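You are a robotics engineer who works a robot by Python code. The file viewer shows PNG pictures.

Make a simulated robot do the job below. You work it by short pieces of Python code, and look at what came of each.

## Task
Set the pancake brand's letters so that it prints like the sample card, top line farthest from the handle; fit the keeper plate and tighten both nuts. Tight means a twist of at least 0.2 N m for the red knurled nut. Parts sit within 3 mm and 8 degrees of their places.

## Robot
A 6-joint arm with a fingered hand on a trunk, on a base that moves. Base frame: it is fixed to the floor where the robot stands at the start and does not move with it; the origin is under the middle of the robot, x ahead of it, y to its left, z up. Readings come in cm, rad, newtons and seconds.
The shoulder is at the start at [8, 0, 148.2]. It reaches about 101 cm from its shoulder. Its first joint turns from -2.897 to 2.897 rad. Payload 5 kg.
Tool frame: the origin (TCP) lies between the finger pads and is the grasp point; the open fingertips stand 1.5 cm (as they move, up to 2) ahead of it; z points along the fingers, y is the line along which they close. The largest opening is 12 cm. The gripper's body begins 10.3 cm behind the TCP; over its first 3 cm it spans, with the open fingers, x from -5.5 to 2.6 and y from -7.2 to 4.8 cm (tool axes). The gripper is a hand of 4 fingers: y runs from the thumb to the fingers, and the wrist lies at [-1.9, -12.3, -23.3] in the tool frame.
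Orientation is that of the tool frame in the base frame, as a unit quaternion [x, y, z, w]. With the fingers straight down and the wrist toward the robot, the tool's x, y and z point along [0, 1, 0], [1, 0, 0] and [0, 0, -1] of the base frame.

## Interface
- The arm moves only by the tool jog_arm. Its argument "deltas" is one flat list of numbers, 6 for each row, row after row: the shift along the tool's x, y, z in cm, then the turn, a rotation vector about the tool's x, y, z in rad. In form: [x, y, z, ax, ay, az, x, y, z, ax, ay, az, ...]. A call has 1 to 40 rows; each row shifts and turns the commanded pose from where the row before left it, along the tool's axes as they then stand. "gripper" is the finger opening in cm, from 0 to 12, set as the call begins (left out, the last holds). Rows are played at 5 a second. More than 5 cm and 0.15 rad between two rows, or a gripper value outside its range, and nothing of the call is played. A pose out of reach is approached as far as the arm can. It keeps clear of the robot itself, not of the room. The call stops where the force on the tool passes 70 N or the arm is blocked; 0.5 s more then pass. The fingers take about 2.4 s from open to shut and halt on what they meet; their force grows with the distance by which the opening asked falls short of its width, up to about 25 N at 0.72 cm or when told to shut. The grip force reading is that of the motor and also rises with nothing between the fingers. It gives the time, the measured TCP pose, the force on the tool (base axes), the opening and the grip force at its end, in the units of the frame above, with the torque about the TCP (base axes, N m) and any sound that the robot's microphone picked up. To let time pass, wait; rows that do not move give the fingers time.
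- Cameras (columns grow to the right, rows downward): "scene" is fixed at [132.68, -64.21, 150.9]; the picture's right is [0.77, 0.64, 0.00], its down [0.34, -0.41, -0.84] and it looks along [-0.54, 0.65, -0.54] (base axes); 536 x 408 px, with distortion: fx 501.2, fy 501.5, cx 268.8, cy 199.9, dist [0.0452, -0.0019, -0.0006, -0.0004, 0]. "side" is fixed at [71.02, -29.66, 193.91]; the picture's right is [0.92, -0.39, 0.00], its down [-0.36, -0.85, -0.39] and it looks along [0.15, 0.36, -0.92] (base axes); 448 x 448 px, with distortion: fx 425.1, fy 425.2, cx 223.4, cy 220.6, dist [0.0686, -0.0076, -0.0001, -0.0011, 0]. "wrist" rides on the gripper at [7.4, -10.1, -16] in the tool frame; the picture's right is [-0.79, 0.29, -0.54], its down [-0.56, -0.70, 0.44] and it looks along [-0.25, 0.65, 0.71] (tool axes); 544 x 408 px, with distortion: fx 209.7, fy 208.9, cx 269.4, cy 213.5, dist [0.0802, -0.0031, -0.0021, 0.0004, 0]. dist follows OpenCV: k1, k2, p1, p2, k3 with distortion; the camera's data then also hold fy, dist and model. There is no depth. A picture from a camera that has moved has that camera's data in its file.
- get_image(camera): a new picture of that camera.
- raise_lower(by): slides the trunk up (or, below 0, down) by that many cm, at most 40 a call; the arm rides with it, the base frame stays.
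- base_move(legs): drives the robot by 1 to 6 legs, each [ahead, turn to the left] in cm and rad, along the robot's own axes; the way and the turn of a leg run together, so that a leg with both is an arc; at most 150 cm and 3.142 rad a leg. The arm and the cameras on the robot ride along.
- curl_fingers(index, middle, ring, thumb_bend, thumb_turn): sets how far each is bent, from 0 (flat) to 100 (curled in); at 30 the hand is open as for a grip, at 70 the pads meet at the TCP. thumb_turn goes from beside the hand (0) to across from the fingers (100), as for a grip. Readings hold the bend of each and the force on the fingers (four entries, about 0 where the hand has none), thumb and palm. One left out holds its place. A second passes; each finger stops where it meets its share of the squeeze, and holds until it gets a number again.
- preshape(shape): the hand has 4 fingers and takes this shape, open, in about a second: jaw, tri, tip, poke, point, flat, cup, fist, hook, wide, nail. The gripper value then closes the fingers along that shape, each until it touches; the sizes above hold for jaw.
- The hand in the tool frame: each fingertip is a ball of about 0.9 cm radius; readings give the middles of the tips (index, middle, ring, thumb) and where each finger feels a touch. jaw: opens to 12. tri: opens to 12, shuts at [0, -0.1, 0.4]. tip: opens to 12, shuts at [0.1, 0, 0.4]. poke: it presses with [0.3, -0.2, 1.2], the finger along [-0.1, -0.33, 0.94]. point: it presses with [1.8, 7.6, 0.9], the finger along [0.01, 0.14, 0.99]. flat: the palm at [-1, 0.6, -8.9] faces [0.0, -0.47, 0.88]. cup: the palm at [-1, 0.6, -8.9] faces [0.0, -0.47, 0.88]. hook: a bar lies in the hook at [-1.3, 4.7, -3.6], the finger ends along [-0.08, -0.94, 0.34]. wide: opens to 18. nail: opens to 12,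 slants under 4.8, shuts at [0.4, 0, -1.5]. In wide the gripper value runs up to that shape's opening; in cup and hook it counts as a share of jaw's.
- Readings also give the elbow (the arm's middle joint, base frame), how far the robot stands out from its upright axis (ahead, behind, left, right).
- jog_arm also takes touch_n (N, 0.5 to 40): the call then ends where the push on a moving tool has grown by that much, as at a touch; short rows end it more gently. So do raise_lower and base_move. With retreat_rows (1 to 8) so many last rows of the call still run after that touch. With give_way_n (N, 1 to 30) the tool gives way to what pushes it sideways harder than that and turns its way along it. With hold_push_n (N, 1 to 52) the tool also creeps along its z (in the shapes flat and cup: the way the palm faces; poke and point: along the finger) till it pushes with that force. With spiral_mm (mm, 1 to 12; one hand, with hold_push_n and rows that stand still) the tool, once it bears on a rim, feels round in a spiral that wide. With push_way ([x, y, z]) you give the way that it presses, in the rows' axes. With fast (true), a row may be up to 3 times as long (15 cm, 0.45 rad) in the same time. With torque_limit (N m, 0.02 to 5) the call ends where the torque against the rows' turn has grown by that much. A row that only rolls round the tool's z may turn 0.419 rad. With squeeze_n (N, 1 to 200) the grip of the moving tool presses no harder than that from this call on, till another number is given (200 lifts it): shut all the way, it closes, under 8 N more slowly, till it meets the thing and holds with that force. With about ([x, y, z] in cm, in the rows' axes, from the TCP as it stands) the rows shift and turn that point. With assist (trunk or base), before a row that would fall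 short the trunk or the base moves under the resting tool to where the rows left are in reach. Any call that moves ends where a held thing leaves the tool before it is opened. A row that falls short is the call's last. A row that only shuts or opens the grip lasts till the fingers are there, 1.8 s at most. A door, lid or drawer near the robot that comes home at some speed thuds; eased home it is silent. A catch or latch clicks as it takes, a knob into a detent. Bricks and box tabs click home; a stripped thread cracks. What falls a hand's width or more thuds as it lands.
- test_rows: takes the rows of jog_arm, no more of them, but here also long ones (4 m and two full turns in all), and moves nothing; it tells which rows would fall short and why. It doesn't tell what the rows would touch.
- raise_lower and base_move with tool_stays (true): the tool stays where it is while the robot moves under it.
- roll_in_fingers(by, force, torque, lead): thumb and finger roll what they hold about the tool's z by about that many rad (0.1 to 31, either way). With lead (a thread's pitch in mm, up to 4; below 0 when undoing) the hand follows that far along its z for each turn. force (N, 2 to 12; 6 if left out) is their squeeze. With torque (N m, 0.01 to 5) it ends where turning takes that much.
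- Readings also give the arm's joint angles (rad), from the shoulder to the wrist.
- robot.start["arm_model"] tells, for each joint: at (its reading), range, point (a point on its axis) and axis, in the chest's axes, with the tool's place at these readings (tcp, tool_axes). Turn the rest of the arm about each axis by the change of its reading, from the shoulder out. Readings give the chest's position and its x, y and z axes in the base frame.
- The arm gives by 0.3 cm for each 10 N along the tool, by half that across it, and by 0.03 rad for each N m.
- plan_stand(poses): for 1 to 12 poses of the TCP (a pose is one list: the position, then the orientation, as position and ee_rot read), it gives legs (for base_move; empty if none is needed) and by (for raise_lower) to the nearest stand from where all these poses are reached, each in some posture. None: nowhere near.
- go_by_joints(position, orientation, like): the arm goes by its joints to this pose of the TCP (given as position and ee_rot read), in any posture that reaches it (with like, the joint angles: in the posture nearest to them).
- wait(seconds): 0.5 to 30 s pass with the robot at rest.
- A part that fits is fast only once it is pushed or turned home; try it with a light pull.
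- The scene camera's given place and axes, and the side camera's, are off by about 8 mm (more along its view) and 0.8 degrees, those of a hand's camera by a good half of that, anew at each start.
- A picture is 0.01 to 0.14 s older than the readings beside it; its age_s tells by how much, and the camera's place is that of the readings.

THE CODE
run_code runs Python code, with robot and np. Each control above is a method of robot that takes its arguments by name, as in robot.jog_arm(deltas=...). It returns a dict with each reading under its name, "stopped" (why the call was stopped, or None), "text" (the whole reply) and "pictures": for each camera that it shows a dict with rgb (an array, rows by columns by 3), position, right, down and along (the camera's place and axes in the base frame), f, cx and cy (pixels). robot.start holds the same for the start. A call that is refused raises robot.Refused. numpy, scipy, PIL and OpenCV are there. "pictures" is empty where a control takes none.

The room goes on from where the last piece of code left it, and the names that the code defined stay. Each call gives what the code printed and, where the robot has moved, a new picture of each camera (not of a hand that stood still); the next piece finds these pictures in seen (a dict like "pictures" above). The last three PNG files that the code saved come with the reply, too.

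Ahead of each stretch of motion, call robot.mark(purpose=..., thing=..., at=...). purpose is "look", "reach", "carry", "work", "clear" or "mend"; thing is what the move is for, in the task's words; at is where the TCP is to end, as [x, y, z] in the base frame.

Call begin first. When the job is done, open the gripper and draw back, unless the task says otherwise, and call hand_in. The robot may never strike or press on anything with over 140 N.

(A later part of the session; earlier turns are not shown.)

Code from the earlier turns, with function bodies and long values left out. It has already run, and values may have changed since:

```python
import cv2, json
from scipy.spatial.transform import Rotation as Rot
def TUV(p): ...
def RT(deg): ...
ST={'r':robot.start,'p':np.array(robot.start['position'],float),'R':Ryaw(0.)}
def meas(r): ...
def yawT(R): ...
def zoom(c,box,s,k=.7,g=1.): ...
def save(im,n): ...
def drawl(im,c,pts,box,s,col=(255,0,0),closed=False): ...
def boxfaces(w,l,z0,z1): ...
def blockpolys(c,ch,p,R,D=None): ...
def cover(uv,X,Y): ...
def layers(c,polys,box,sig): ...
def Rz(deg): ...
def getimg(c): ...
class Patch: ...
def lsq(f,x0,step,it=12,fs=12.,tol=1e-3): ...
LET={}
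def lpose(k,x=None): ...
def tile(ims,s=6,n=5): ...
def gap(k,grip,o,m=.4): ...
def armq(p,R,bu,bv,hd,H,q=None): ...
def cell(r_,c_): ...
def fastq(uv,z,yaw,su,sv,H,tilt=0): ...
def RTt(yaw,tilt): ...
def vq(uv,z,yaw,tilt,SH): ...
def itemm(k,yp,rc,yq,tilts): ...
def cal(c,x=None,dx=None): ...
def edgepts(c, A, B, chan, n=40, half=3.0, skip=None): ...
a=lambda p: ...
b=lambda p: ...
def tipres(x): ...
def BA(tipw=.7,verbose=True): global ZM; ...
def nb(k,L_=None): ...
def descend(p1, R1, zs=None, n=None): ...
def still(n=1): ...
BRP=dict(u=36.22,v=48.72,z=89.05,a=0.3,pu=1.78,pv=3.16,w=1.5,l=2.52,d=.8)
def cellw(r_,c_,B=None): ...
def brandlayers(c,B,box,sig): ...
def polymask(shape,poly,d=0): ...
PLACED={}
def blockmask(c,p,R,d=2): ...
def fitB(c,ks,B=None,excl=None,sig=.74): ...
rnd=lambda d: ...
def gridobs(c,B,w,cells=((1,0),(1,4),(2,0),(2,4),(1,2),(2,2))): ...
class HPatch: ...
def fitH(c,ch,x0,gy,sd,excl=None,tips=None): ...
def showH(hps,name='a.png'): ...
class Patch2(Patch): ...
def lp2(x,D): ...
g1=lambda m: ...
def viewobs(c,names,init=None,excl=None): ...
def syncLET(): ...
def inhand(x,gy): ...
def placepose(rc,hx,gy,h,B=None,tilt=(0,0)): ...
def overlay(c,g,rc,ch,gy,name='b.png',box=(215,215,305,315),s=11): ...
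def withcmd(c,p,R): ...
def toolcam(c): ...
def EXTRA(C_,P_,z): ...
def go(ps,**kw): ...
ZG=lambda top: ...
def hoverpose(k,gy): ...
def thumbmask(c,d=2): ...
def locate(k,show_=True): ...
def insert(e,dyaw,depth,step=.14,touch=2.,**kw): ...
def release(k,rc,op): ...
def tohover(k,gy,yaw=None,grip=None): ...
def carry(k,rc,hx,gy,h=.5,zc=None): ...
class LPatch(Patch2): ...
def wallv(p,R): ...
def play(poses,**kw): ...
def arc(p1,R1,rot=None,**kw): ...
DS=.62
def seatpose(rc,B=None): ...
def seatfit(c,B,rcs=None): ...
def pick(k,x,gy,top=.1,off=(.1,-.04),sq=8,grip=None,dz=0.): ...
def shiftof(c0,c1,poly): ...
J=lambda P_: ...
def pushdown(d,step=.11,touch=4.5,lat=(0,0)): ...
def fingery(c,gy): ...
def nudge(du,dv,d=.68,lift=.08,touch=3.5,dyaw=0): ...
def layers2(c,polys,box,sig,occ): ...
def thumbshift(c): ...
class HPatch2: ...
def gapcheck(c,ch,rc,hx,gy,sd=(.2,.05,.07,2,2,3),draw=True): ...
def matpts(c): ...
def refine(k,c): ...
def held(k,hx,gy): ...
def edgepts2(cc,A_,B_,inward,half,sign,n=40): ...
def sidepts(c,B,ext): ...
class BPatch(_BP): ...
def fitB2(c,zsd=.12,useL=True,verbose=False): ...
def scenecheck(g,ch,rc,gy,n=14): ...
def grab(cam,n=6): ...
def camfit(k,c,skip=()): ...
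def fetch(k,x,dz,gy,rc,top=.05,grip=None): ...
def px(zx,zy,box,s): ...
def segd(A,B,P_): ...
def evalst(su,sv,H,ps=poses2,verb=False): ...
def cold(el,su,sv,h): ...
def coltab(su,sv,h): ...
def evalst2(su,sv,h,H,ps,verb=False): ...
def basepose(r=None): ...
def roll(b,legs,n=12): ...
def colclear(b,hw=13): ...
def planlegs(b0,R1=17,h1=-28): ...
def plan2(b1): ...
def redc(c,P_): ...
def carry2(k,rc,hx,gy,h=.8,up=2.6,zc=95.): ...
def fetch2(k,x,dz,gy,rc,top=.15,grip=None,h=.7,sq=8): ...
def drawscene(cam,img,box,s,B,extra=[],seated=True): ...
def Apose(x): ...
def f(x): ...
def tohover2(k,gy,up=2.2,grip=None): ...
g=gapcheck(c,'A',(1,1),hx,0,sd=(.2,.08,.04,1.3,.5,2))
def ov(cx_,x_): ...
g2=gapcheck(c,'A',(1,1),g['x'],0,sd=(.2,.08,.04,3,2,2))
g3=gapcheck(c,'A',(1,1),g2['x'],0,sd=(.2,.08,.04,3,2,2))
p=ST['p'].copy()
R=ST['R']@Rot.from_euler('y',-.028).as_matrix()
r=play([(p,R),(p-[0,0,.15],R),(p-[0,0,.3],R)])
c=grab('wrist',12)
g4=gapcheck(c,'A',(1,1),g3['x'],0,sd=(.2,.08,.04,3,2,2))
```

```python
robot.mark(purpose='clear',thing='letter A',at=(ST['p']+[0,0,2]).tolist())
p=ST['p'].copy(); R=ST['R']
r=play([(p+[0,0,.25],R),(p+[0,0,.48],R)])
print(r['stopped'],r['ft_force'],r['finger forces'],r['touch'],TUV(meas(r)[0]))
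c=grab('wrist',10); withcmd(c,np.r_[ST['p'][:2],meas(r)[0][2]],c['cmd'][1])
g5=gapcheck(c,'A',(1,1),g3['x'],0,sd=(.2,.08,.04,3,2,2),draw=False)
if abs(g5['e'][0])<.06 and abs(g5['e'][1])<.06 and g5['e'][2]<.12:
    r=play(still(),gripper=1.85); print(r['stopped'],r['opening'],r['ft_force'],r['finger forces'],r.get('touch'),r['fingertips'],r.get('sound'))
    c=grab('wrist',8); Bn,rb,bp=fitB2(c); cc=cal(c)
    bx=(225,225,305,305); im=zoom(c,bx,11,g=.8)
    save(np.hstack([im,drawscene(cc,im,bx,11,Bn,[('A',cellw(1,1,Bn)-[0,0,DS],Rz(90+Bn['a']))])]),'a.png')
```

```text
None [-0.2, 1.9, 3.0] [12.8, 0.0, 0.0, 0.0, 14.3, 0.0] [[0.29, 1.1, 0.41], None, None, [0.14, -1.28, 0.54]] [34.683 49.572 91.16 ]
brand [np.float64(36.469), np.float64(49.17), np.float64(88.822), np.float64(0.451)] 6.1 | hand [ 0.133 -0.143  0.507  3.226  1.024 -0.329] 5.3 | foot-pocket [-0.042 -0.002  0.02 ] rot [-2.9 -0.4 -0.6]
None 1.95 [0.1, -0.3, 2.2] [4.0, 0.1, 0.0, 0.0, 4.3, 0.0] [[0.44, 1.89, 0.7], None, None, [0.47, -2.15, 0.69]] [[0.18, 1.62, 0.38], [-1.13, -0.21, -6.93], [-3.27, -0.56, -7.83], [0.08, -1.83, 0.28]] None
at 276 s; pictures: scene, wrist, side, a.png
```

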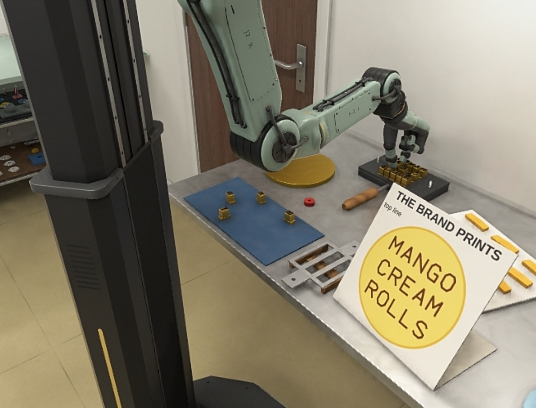

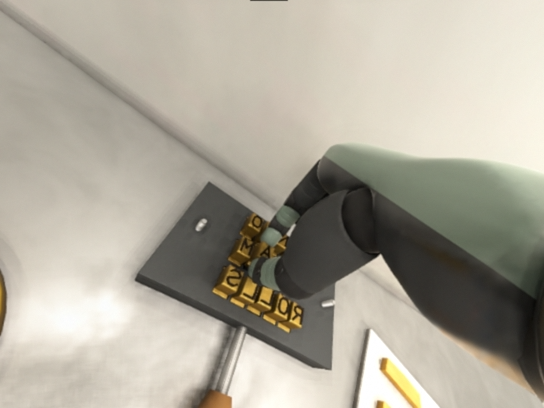

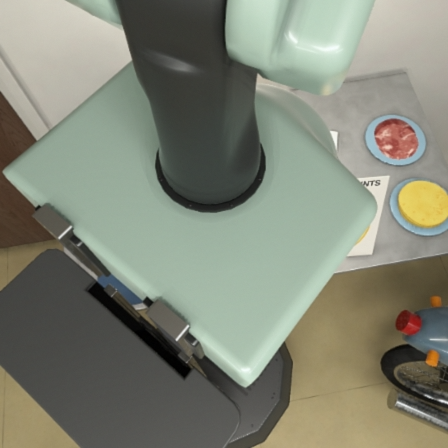

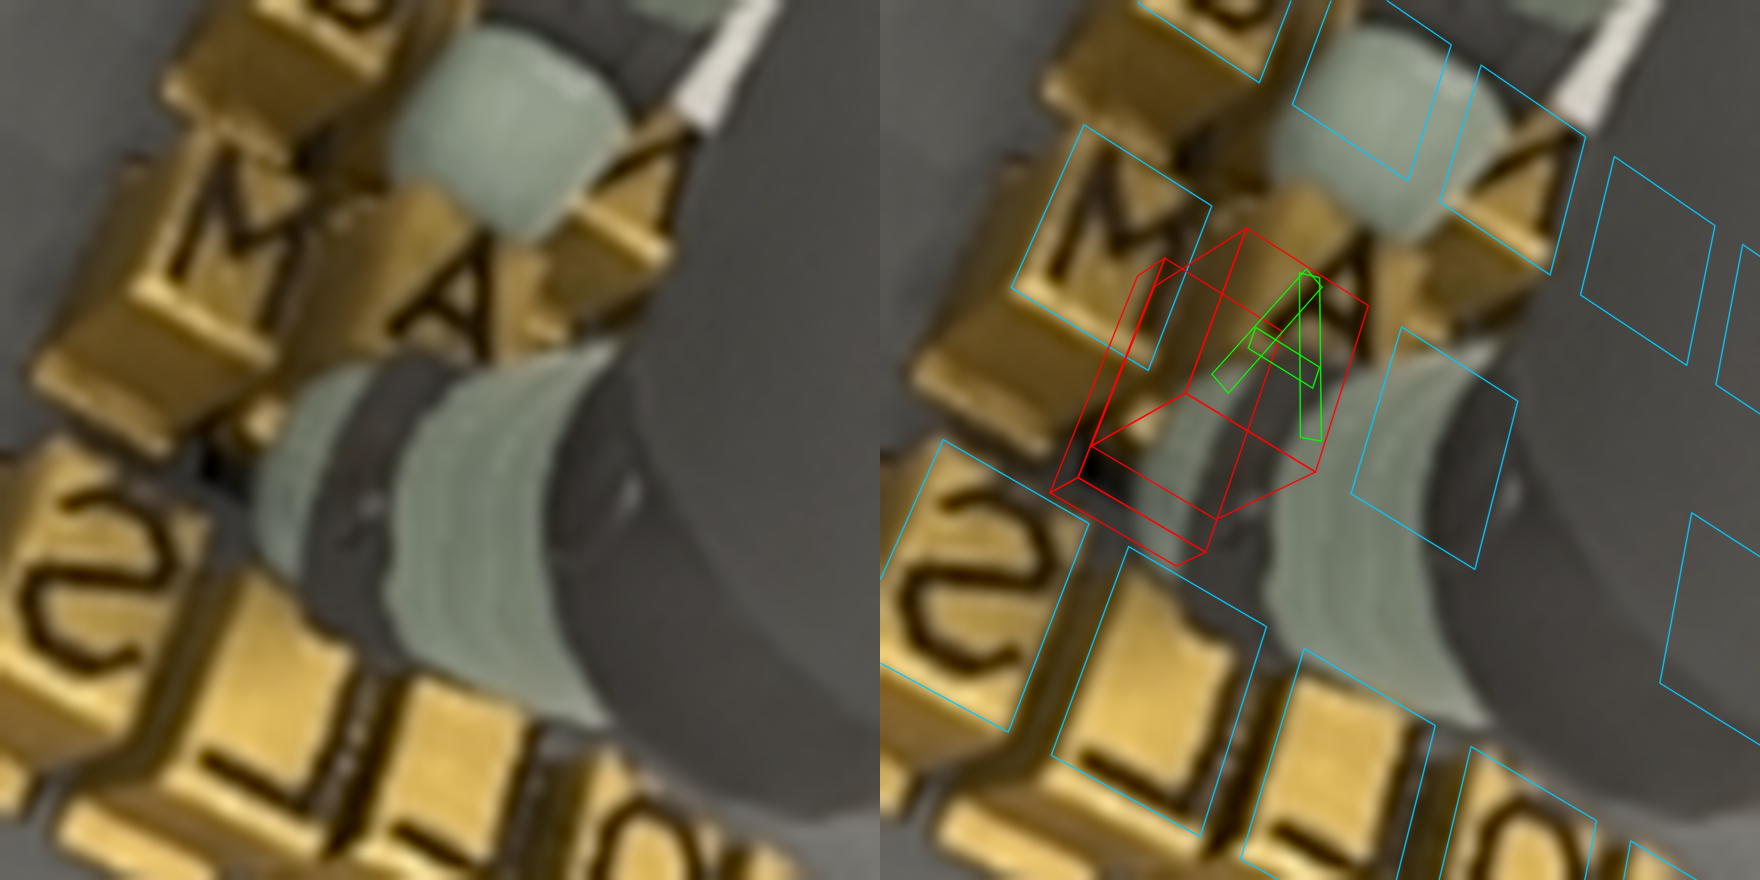

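```python
p=ST['p'].copy(); R=ST['R']
r=play([(p+[0,0,.12],R),(p+[0,0,.25],R)],gripper=2.25); print(r['stopped'],r['opening'],r['ft_force'],r['finger forces'],r.get('touch'),r['fingertips'],r.get('sound'),TUV(meas(r)[0]))
c=grab('wrist',8); Bn,rb,bp=fitB2(c); cc=cal(c)
bx=(225,225,305,305); im=zoom(c,bx,11,g=.8)
save(np.hstack([im,drawscene(cc,im,bx,11,Bn,[('A',cellw(1,1,Bn)-[0,0,DS],Rz(90+Bn['a']))])]),'a.png')
```

```text
None 2.17 [-0.5, 1.3, 6.5] [4.2, 0.0, 0.1, 0.0, 5.2, 0.1] [[0.49, 2.53, 0.93], None, None, [0.52, -2.9, 1.0]] [[0.12, 1.87, 0.42], [-1.13, -0.21, -6.93], [-3.27, -0.56, -7.83], [0.08, -2.15, 0.4]] None [34.641 49.532 91.58 ]
at 277 s; pictures: scene, wrist, side, a.png
```

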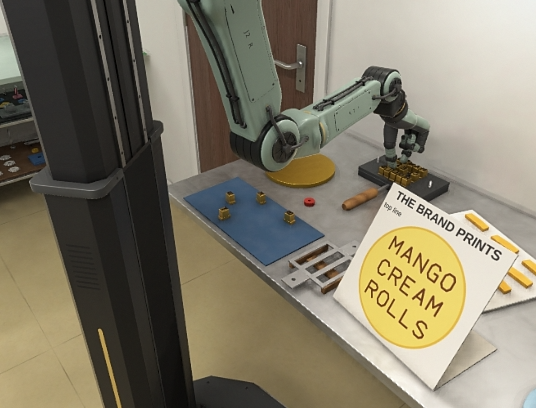

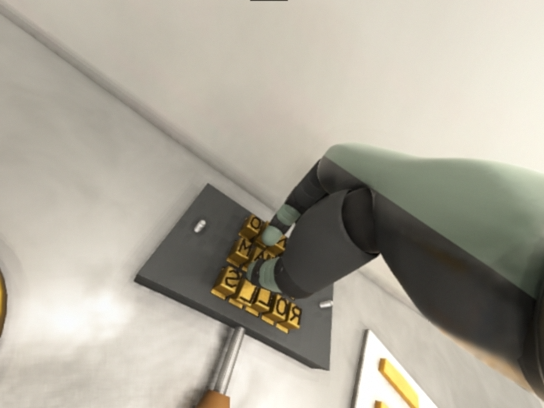

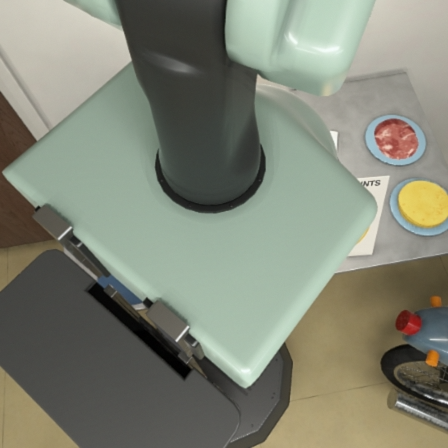

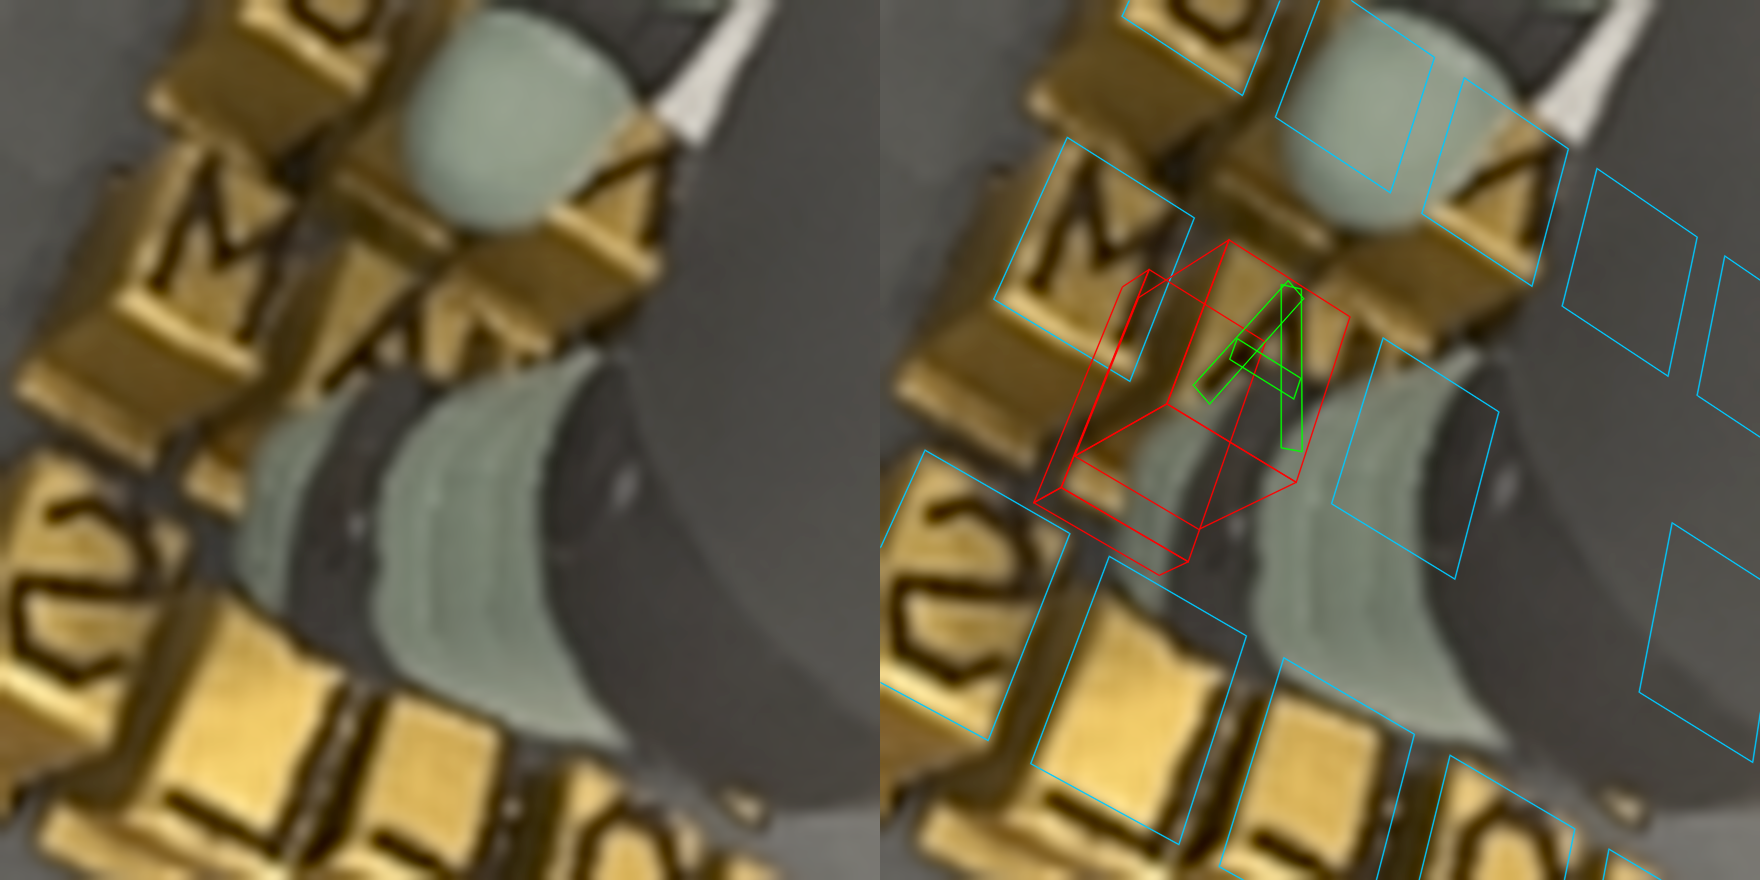

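```python
PLACED[(1,1)]='A'
p=ST['p'].copy(); R=ST['R']
r=play([(p,R),(p+[0,0,.15],R),(p+[0,0,.6],R),(p+[0,0,1.3],R),(p+[0,0,2.0],R)],gripper=1.6); print(r['stopped'],r['opening'],r['ft_force'],r['finger forces'],r.get('touch'),r['fingertips'],r.get('sound'),TUV(meas(r)[0])-TUV(ST['p']))
c=grab('wrist',8); Bn,rb,bp=fitB2(c,verbose=True); cc=cal(c)
bx=(195,215,315,345); im=zoom(c,bx,7,g=.8); Cx=grab('scene',10)
save(np.hstack([drawscene(cc,im,bx,7,Bn),cv2.resize(zoom(Cx,(372,140,437,205),14,g=.8),(910,910))]),'a.png')
```

```text
stopped in row 5: the held thing left the tool; the commanded pose is now the measured one 1.74 [0.0, 0.0, 0.6] [0.0, 0.0, 0.0, 0.0, 0.0, 0.0] None [[0.18, 1.69, 0.52], [-1.21, -0.44, -5.54], [-3.36, -0.78, -6.44], [-0.14, -1.81, 0.26]] None [0. 0. 0.]
   edges {'L': (40, -0.004), 'R': (19, 0.004), 'N': (35, 0.006), 'F': (11, -0.021)} letters {(0, 0): [-0.02, 0.04], (2, 2): [-0.01, 0.04], (2, 1): [0.01, 0.06], (2, 0): [-0.01, -0.02], (2, 3): [0.06, -0.02], (2, 4): [0.02, -0.03], (1, 0): [0.01, -0.01]}
at 279 s; pictures: scene, wrist, side, a.png
```

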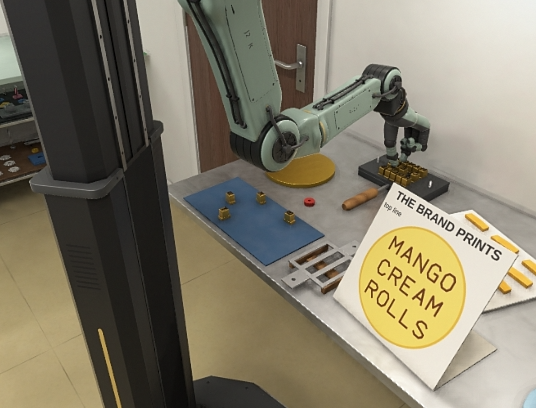

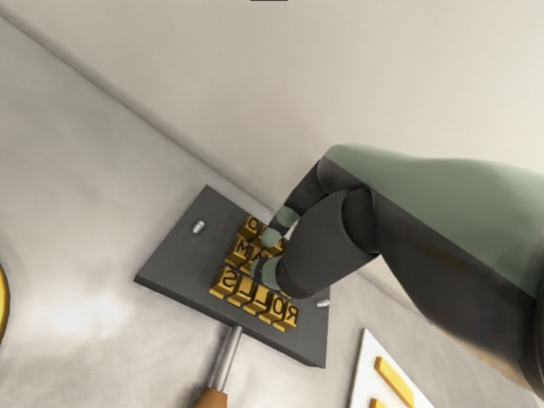

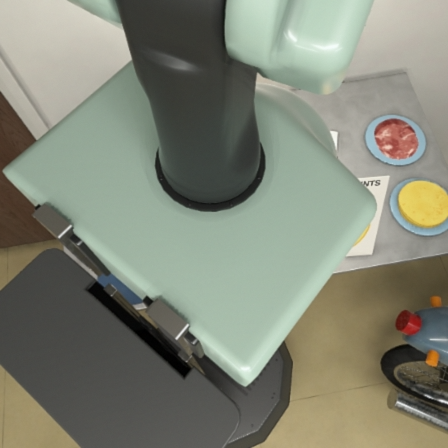

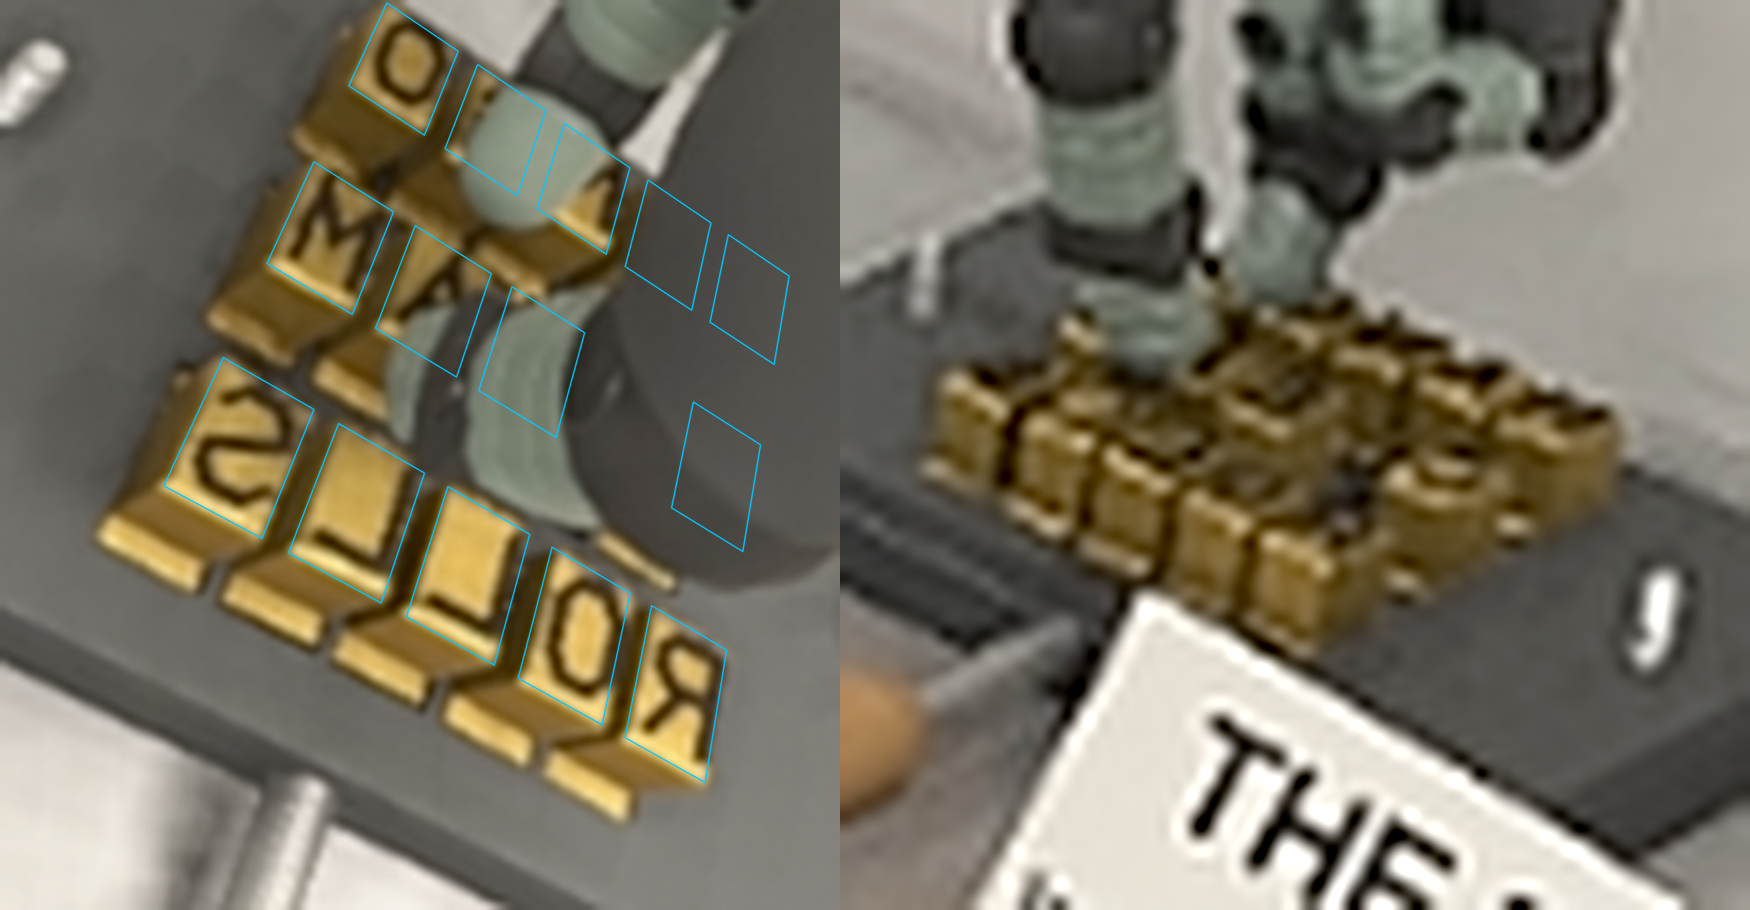

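```python
print(TUV(ST['p']),yawT(ST['R']))
x,rms,c=tohover2('R4',0,up=1.0,grip=None); x,dz=refine('R4',c); print(x,dz,LET['R4'])
```

```text
[34.683 49.48  92.03 ] 89.53185541901063
None 1.75 [-1.417, -0.433, 0.0, 2.138, 0.508, -1.304, -0.93] [ 0.08 -0.   -0.06]
R4 [ 16.937   9.601 173.02 ] shift [-0.12  0.09  0.02] rms 6.7
['T', 'K'] [] dz 0.112 res 0.01 direct [ 16.993   9.553 173.02 ] 7 from map [ 17.005   9.563 172.958]
[ 16.999   9.558 172.989] 0.11236963507171466 [ 17.058   9.508 173.   ]
at 283 s; pictures: scene, wrist, side, a.png
```

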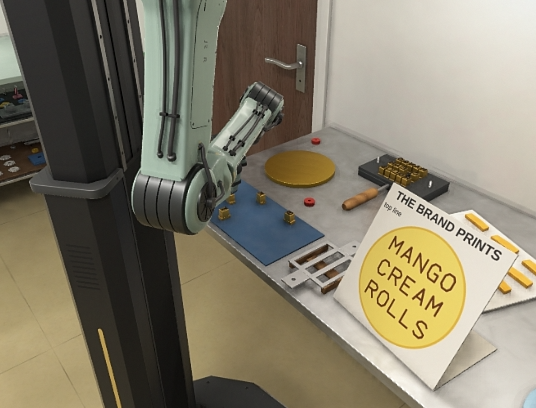

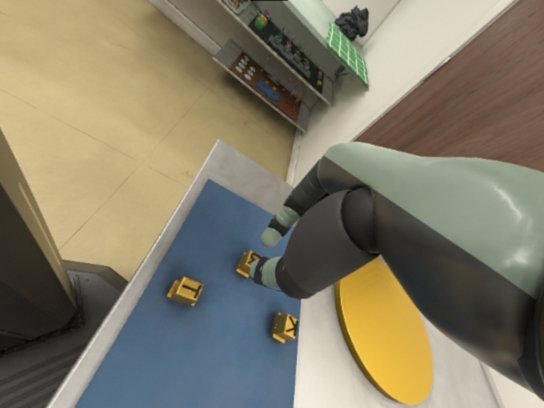

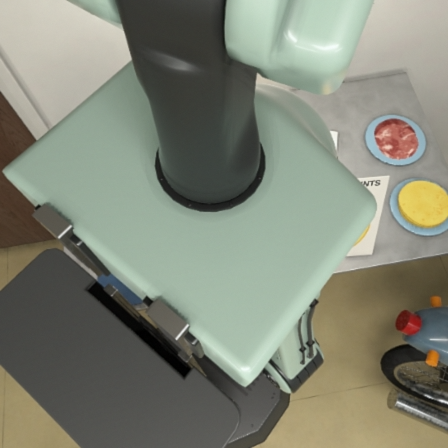

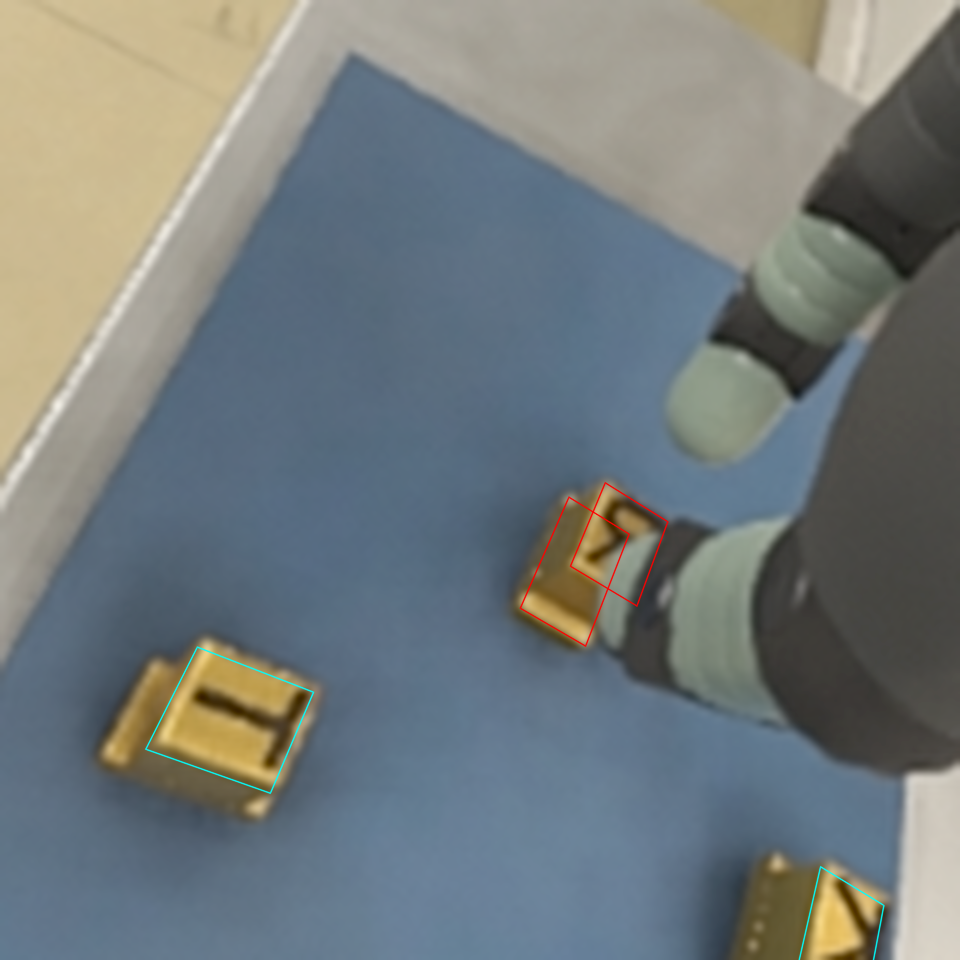

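```python
hx=pick('R4',x,0,top=.2,dz=dz,grip=2.35,off=(.1,0)); t0=ST['r']['touch']; hx=held('R4',hx,0); HX=hx.copy()
```

```text
z read-cmd -0.1 open 1.41 ff [7.2, 0.0, 0.0, 0.0, 6.8, 0.0] tips [0.19, 1.35, 0.49] [0.01, -1.8, 0.34] touch [[0.19, 0.81, 0.39], None, None, [0.13, -0.97, 0.42]] None
planned z 0.6 seen z 0.59 map shift [0.046 0.025]
held [ 0.136 -0.132  0.611  0.028  0.223 -1.596] 11.2
at 286 s; pictures: scene, wrist, side
```

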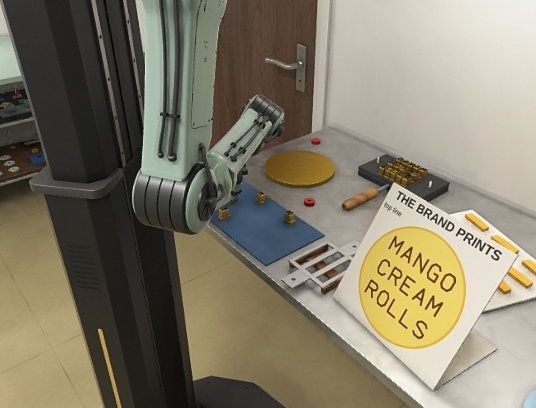

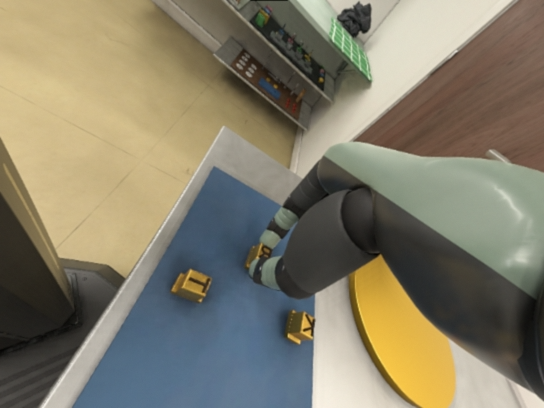

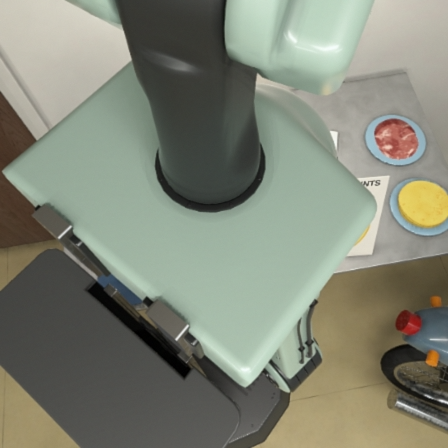

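```python
hx=HX.copy(); hx[1]=-.12
c=carry2('R4',(1,3),hx,0,h=.6,zc=95.5)
if ST['r']['stopped'] is None:
    t1=ST['r']['touch']; ym=np.mean([t[i][1] for t in(t0,t1) for i in(0,3)]); print('touch mid y',round(ym,3)); hx[1]=.5*hx[1]+.5*ym; hx[3:5]=1.8,.4
    g=gapcheck(c,'R',(1,3),hx,0,sd=(.2,.08,.04,1.3,.5,2)); showH([(g['hp'],g['x'])]); fitB2(c,verbose=True)
```

```text
stop None open 1.41 ff [7.2, 0.0, 0.1, 0.1, 7.0, 0.0] tips [0.19, 1.35, 0.49] [0.01, -1.8, 0.34] touch [[0.23, 0.75, 0.48], None, None, [0.11, -1.04, 0.37]] q [-0.869, 0.164, 0.0, 1.567, -0.01, -1.082, 0.016] read-cmd [-0.01 -0.11  0.07]
touch mid y -0.112
brand [np.float64(36.4), np.float64(49.44), np.float64(88.77), np.float64(0.254)] 4.6 | hand [ 0.123 -0.174  0.617  2.541  0.479 -1.322] 7.1 | foot-pocket [ 0.051 -0.236  0.599] rot [-2.3  0.5  0.4]
   edges {'L': (40, -0.001), 'R': (15, 0.001), 'N': (35, 0.002), 'F': (10, -0.011)} letters {(0, 0): [-0.01, 0.03], (2, 2): [-0.04, 0.06], (2, 1): [-0.0, 0.05], (0, 1): [0.06, -0.04], (2, 0): [-0.01, -0.03], (2, 3): [0.05, -0.01], (2, 4): [0.01, -0.02], (0, 2): [-0.04, 0.03], (1, 2): [-0.0, 0.05], (1, 0): [0.01, -0.01], (1, 1): [0.02, -0.0]}
at 289 s; pictures: scene, wrist, side, b.png, a.png
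```

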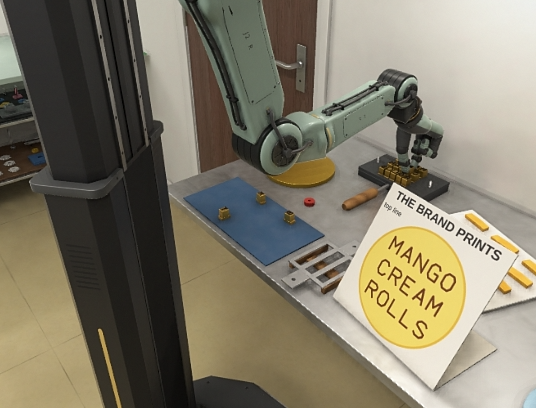

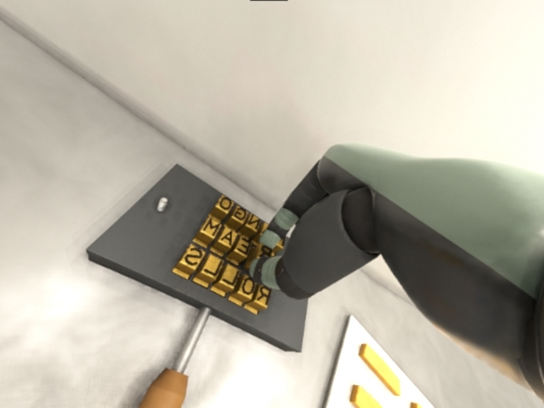

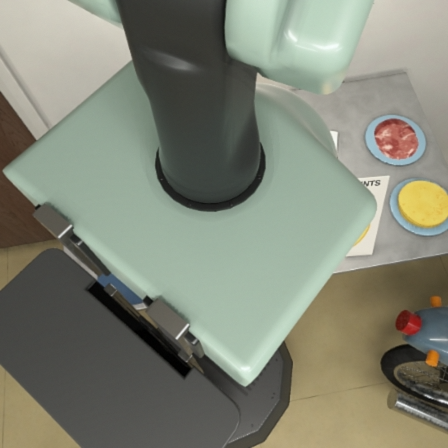

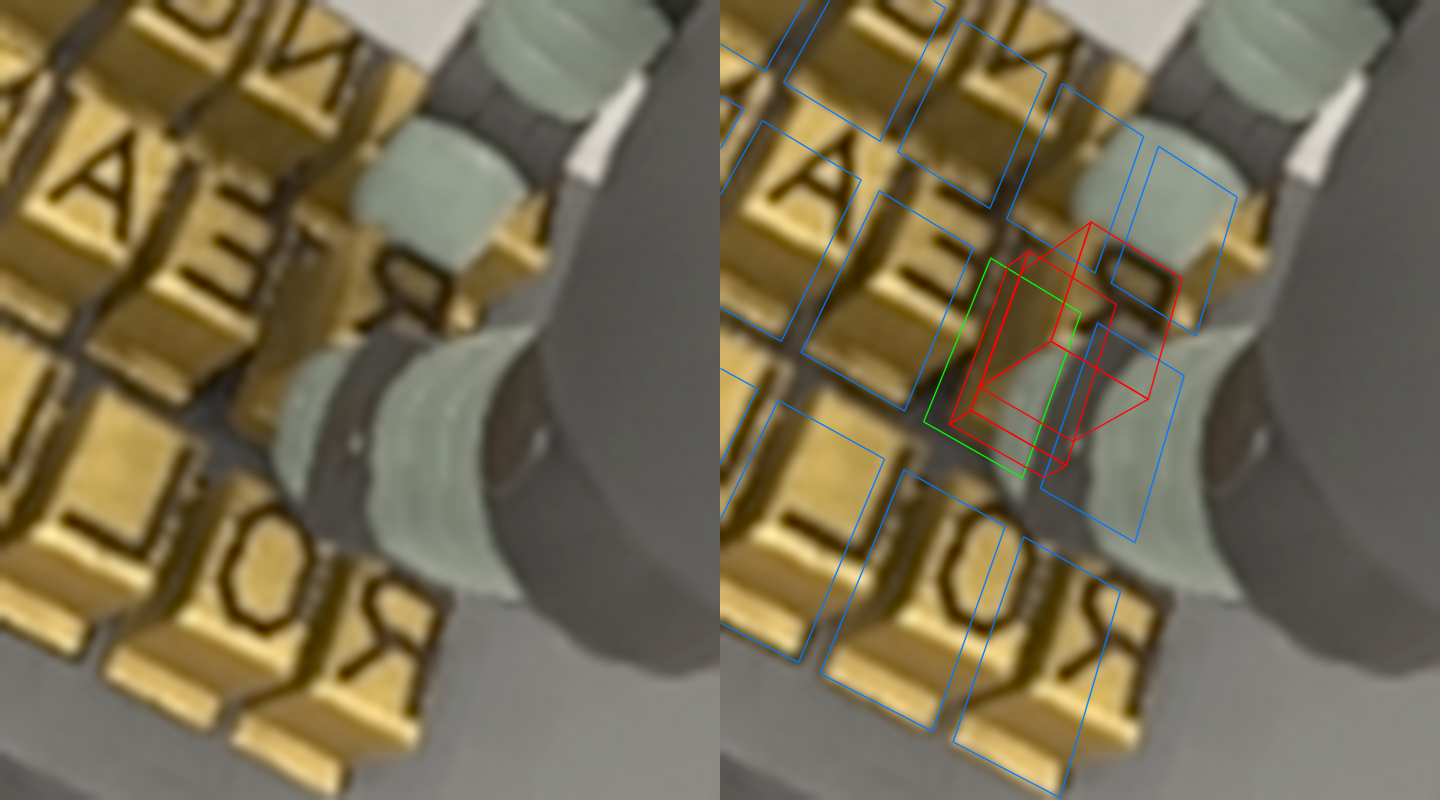

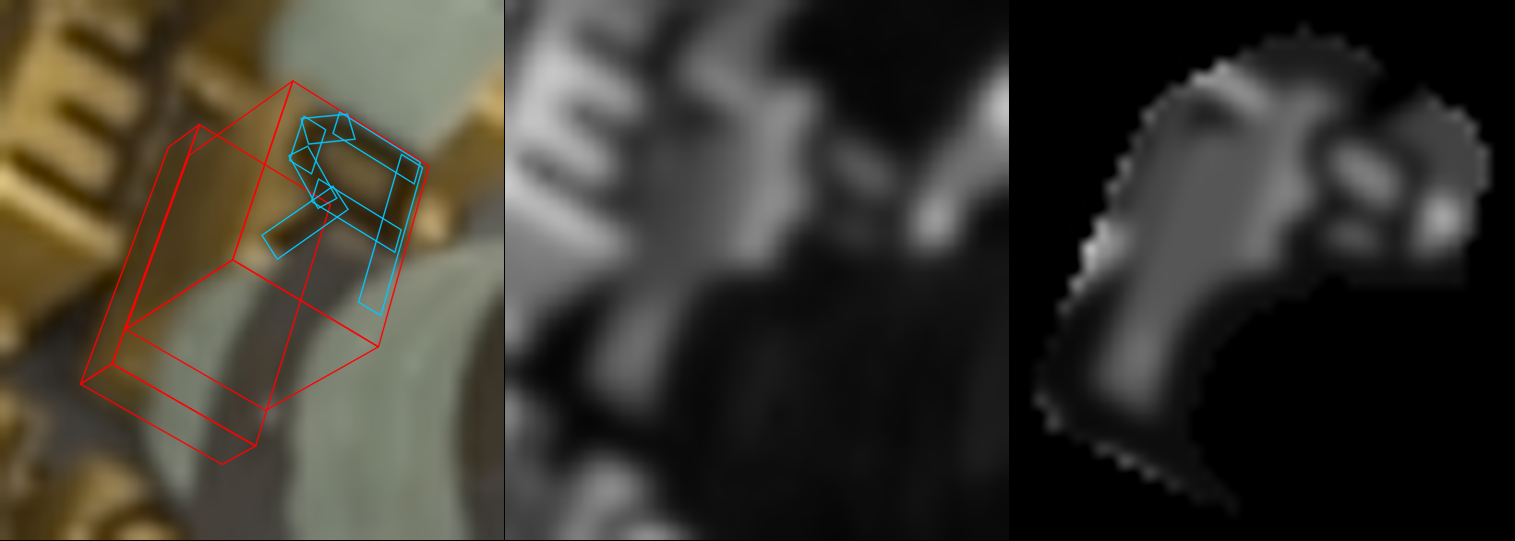

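```python
robot.mark(purpose='carry',thing='letter R',at=(ST['p']-[0,0,.7]).tolist())
r=insert([.04,-.235,.6],.3,.2,step=.11,touch=4.)
print(r['fingertips'],r['touch'],r['moment'],TUV(meas(r)[0])-TUV(ST['p']))
c=grab('wrist',10)
g2=gapcheck(c,'R',(1,3),g['x'],0,sd=(.2,.08,.04,2,1.5,2)); showH([(g2['hp'],g2['x'])])
```

```text
7 rows; stopped in row 7: the force on the tool changed by as much as was asked; the commanded pose now lies on the row's line, as far along as the tool got | below rim ~ read 0.1 cmd 0.1 F [0.9, 0.0, 0.7] ff [9.2, 0.1, 0.0, 0.0, 9.1, 0.0]
[[0.19, 1.35, 0.49], [-1.11, -0.3, -6.92], [-3.27, -0.36, -7.74], [0.07, -1.77, 0.31]] [[0.23, 0.96, 0.5], None, None, [0.21, -1.29, 0.52]] [-0.02, -0.03, 0.0] [-0.158 -0.059  0.   ]
brand [np.float64(36.473), np.float64(49.387), np.float64(88.726), np.float64(0.389)] 4.6 | hand [ 0.149 -0.215  0.628  3.358  0.667 -2.512] 5.2 | foot-pocket [-0.092 -0.015 -0.072] rot [-3.1  0.6  1.1]
at 292 s; pictures: scene, wrist, side, b.png, a.png
```

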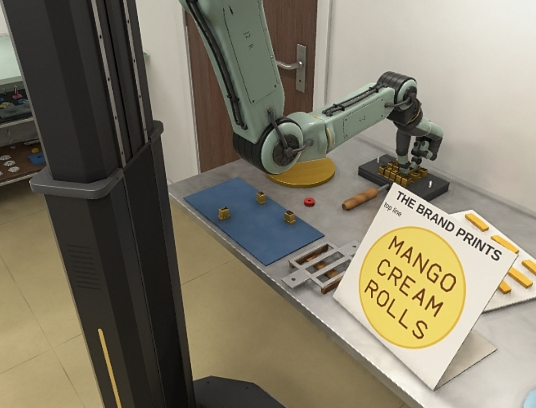

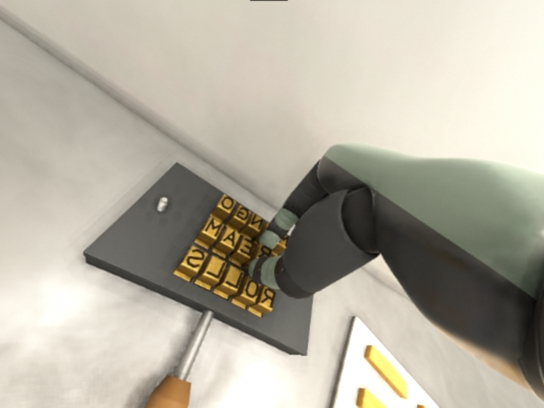

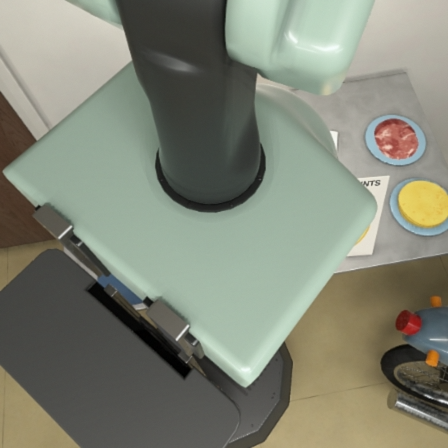

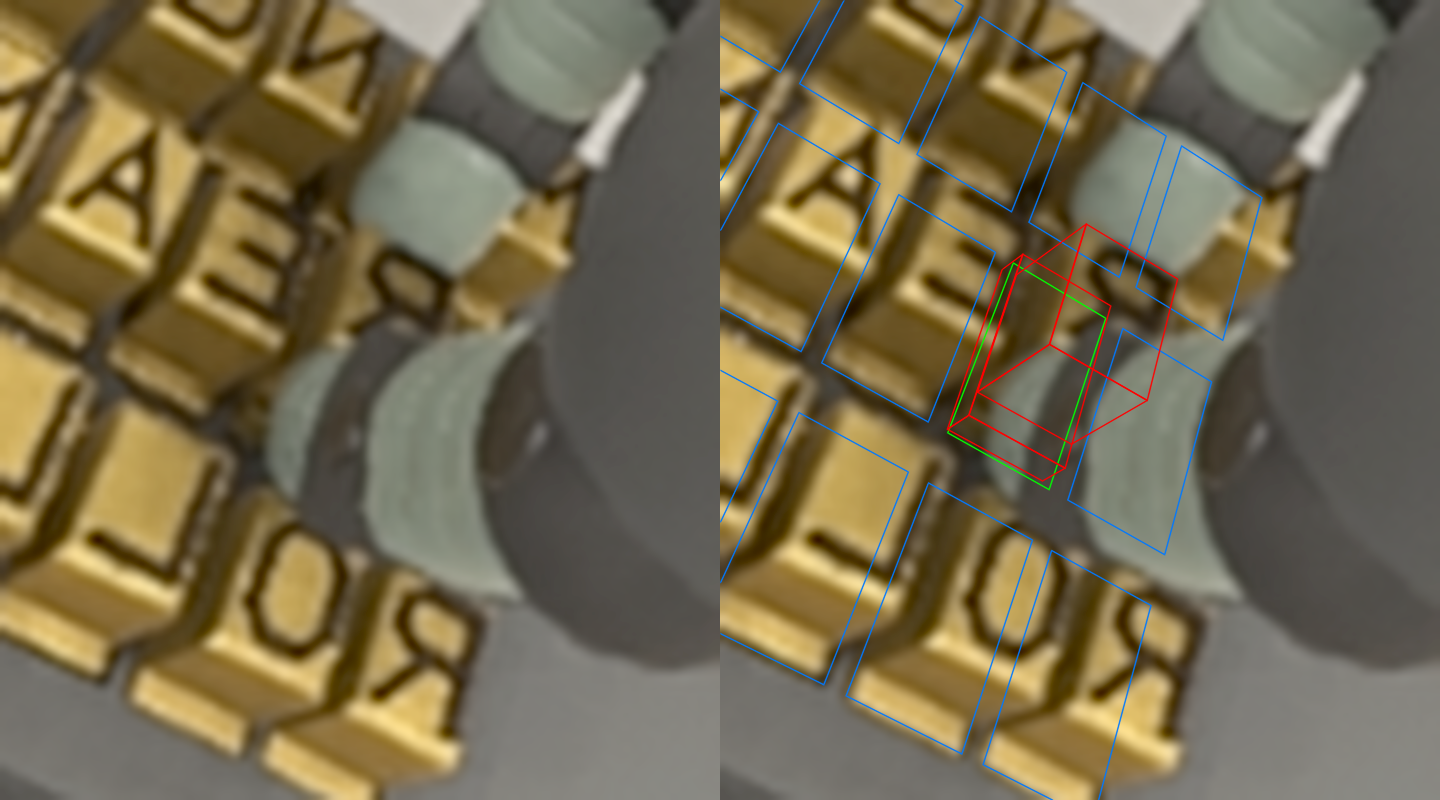

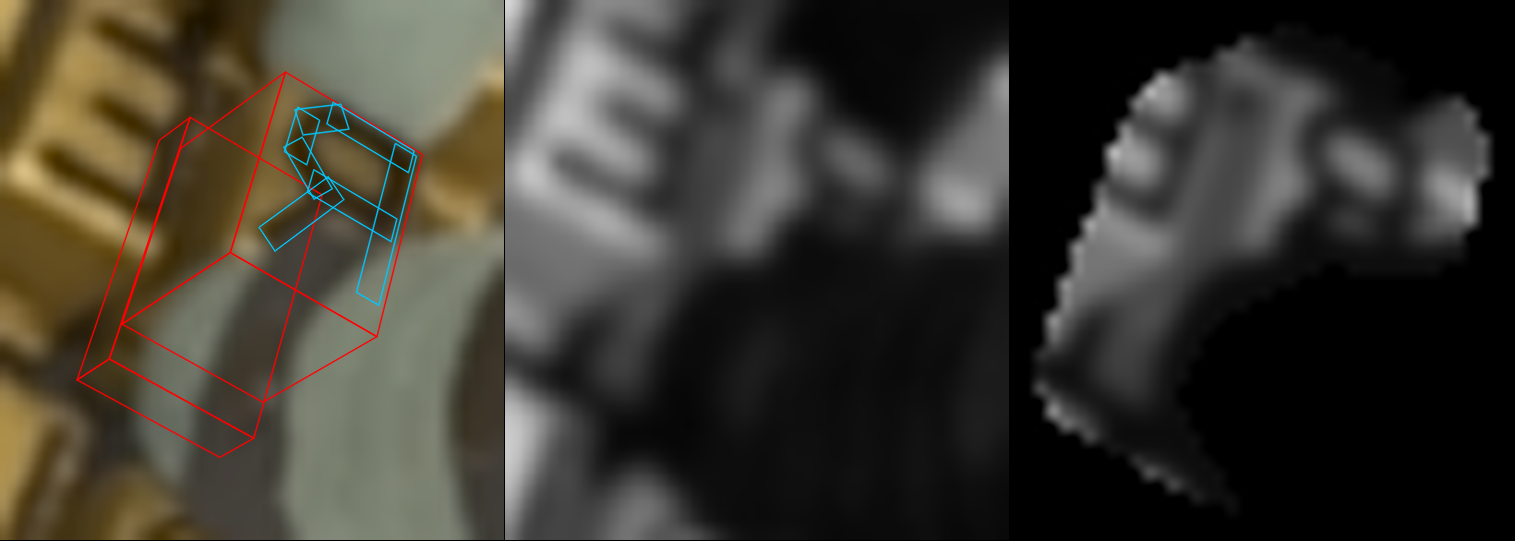

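```python
robot.mark(purpose='work',thing='letter R',at=(ST['p']+Rz(90+BRP['a'])@[.1,0,0]).tolist())
p=ST['p']+Rz(90+BRP['a'])@[.11,0.0,0]; R=Rot.from_euler('z',np.radians(-.5)).as_matrix()@ST['R']
r=play([(p+[0,0,.1],R),(p-[0,0,.04],R)])
print(r['stopped'],r['ft_force'],r['finger forces'],r['fingertips'],r['touch'],TUV(meas(r)[0])-TUV(ST['p']))
c=grab('wrist',10)
g3=gapcheck(c,'R',(1,3),g2['x'],0,sd=(.2,.08,.02,2,1.5,2)); showH([(g3['hp'],g3['x'])])
```

```text
None [-0.7, -1.1, 0.5] [8.4, 0.1, 0.1, 0.0, 7.4, 0.0] [[0.19, 1.35, 0.49], [-1.11, -0.3, -6.92], [-3.27, -0.36, -7.74], [0.07, -1.77, 0.31]] [[0.26, 0.92, 0.42], None, None, [0.08, -1.13, 0.4]] [-0.081  0.023  0.29 ]
brand [np.float64(36.441), np.float64(49.377), np.float64(88.632), np.float64(0.38)] 5.1 | hand [ 0.179 -0.227  0.632  3.371  2.22  -3.07 ] 5.8 | foot-pocket [-0.035 -0.016 -0.02 ] rot [-3.1  2.2  1.2]
at 292 s; pictures: scene, wrist, side, b.png, a.png
```

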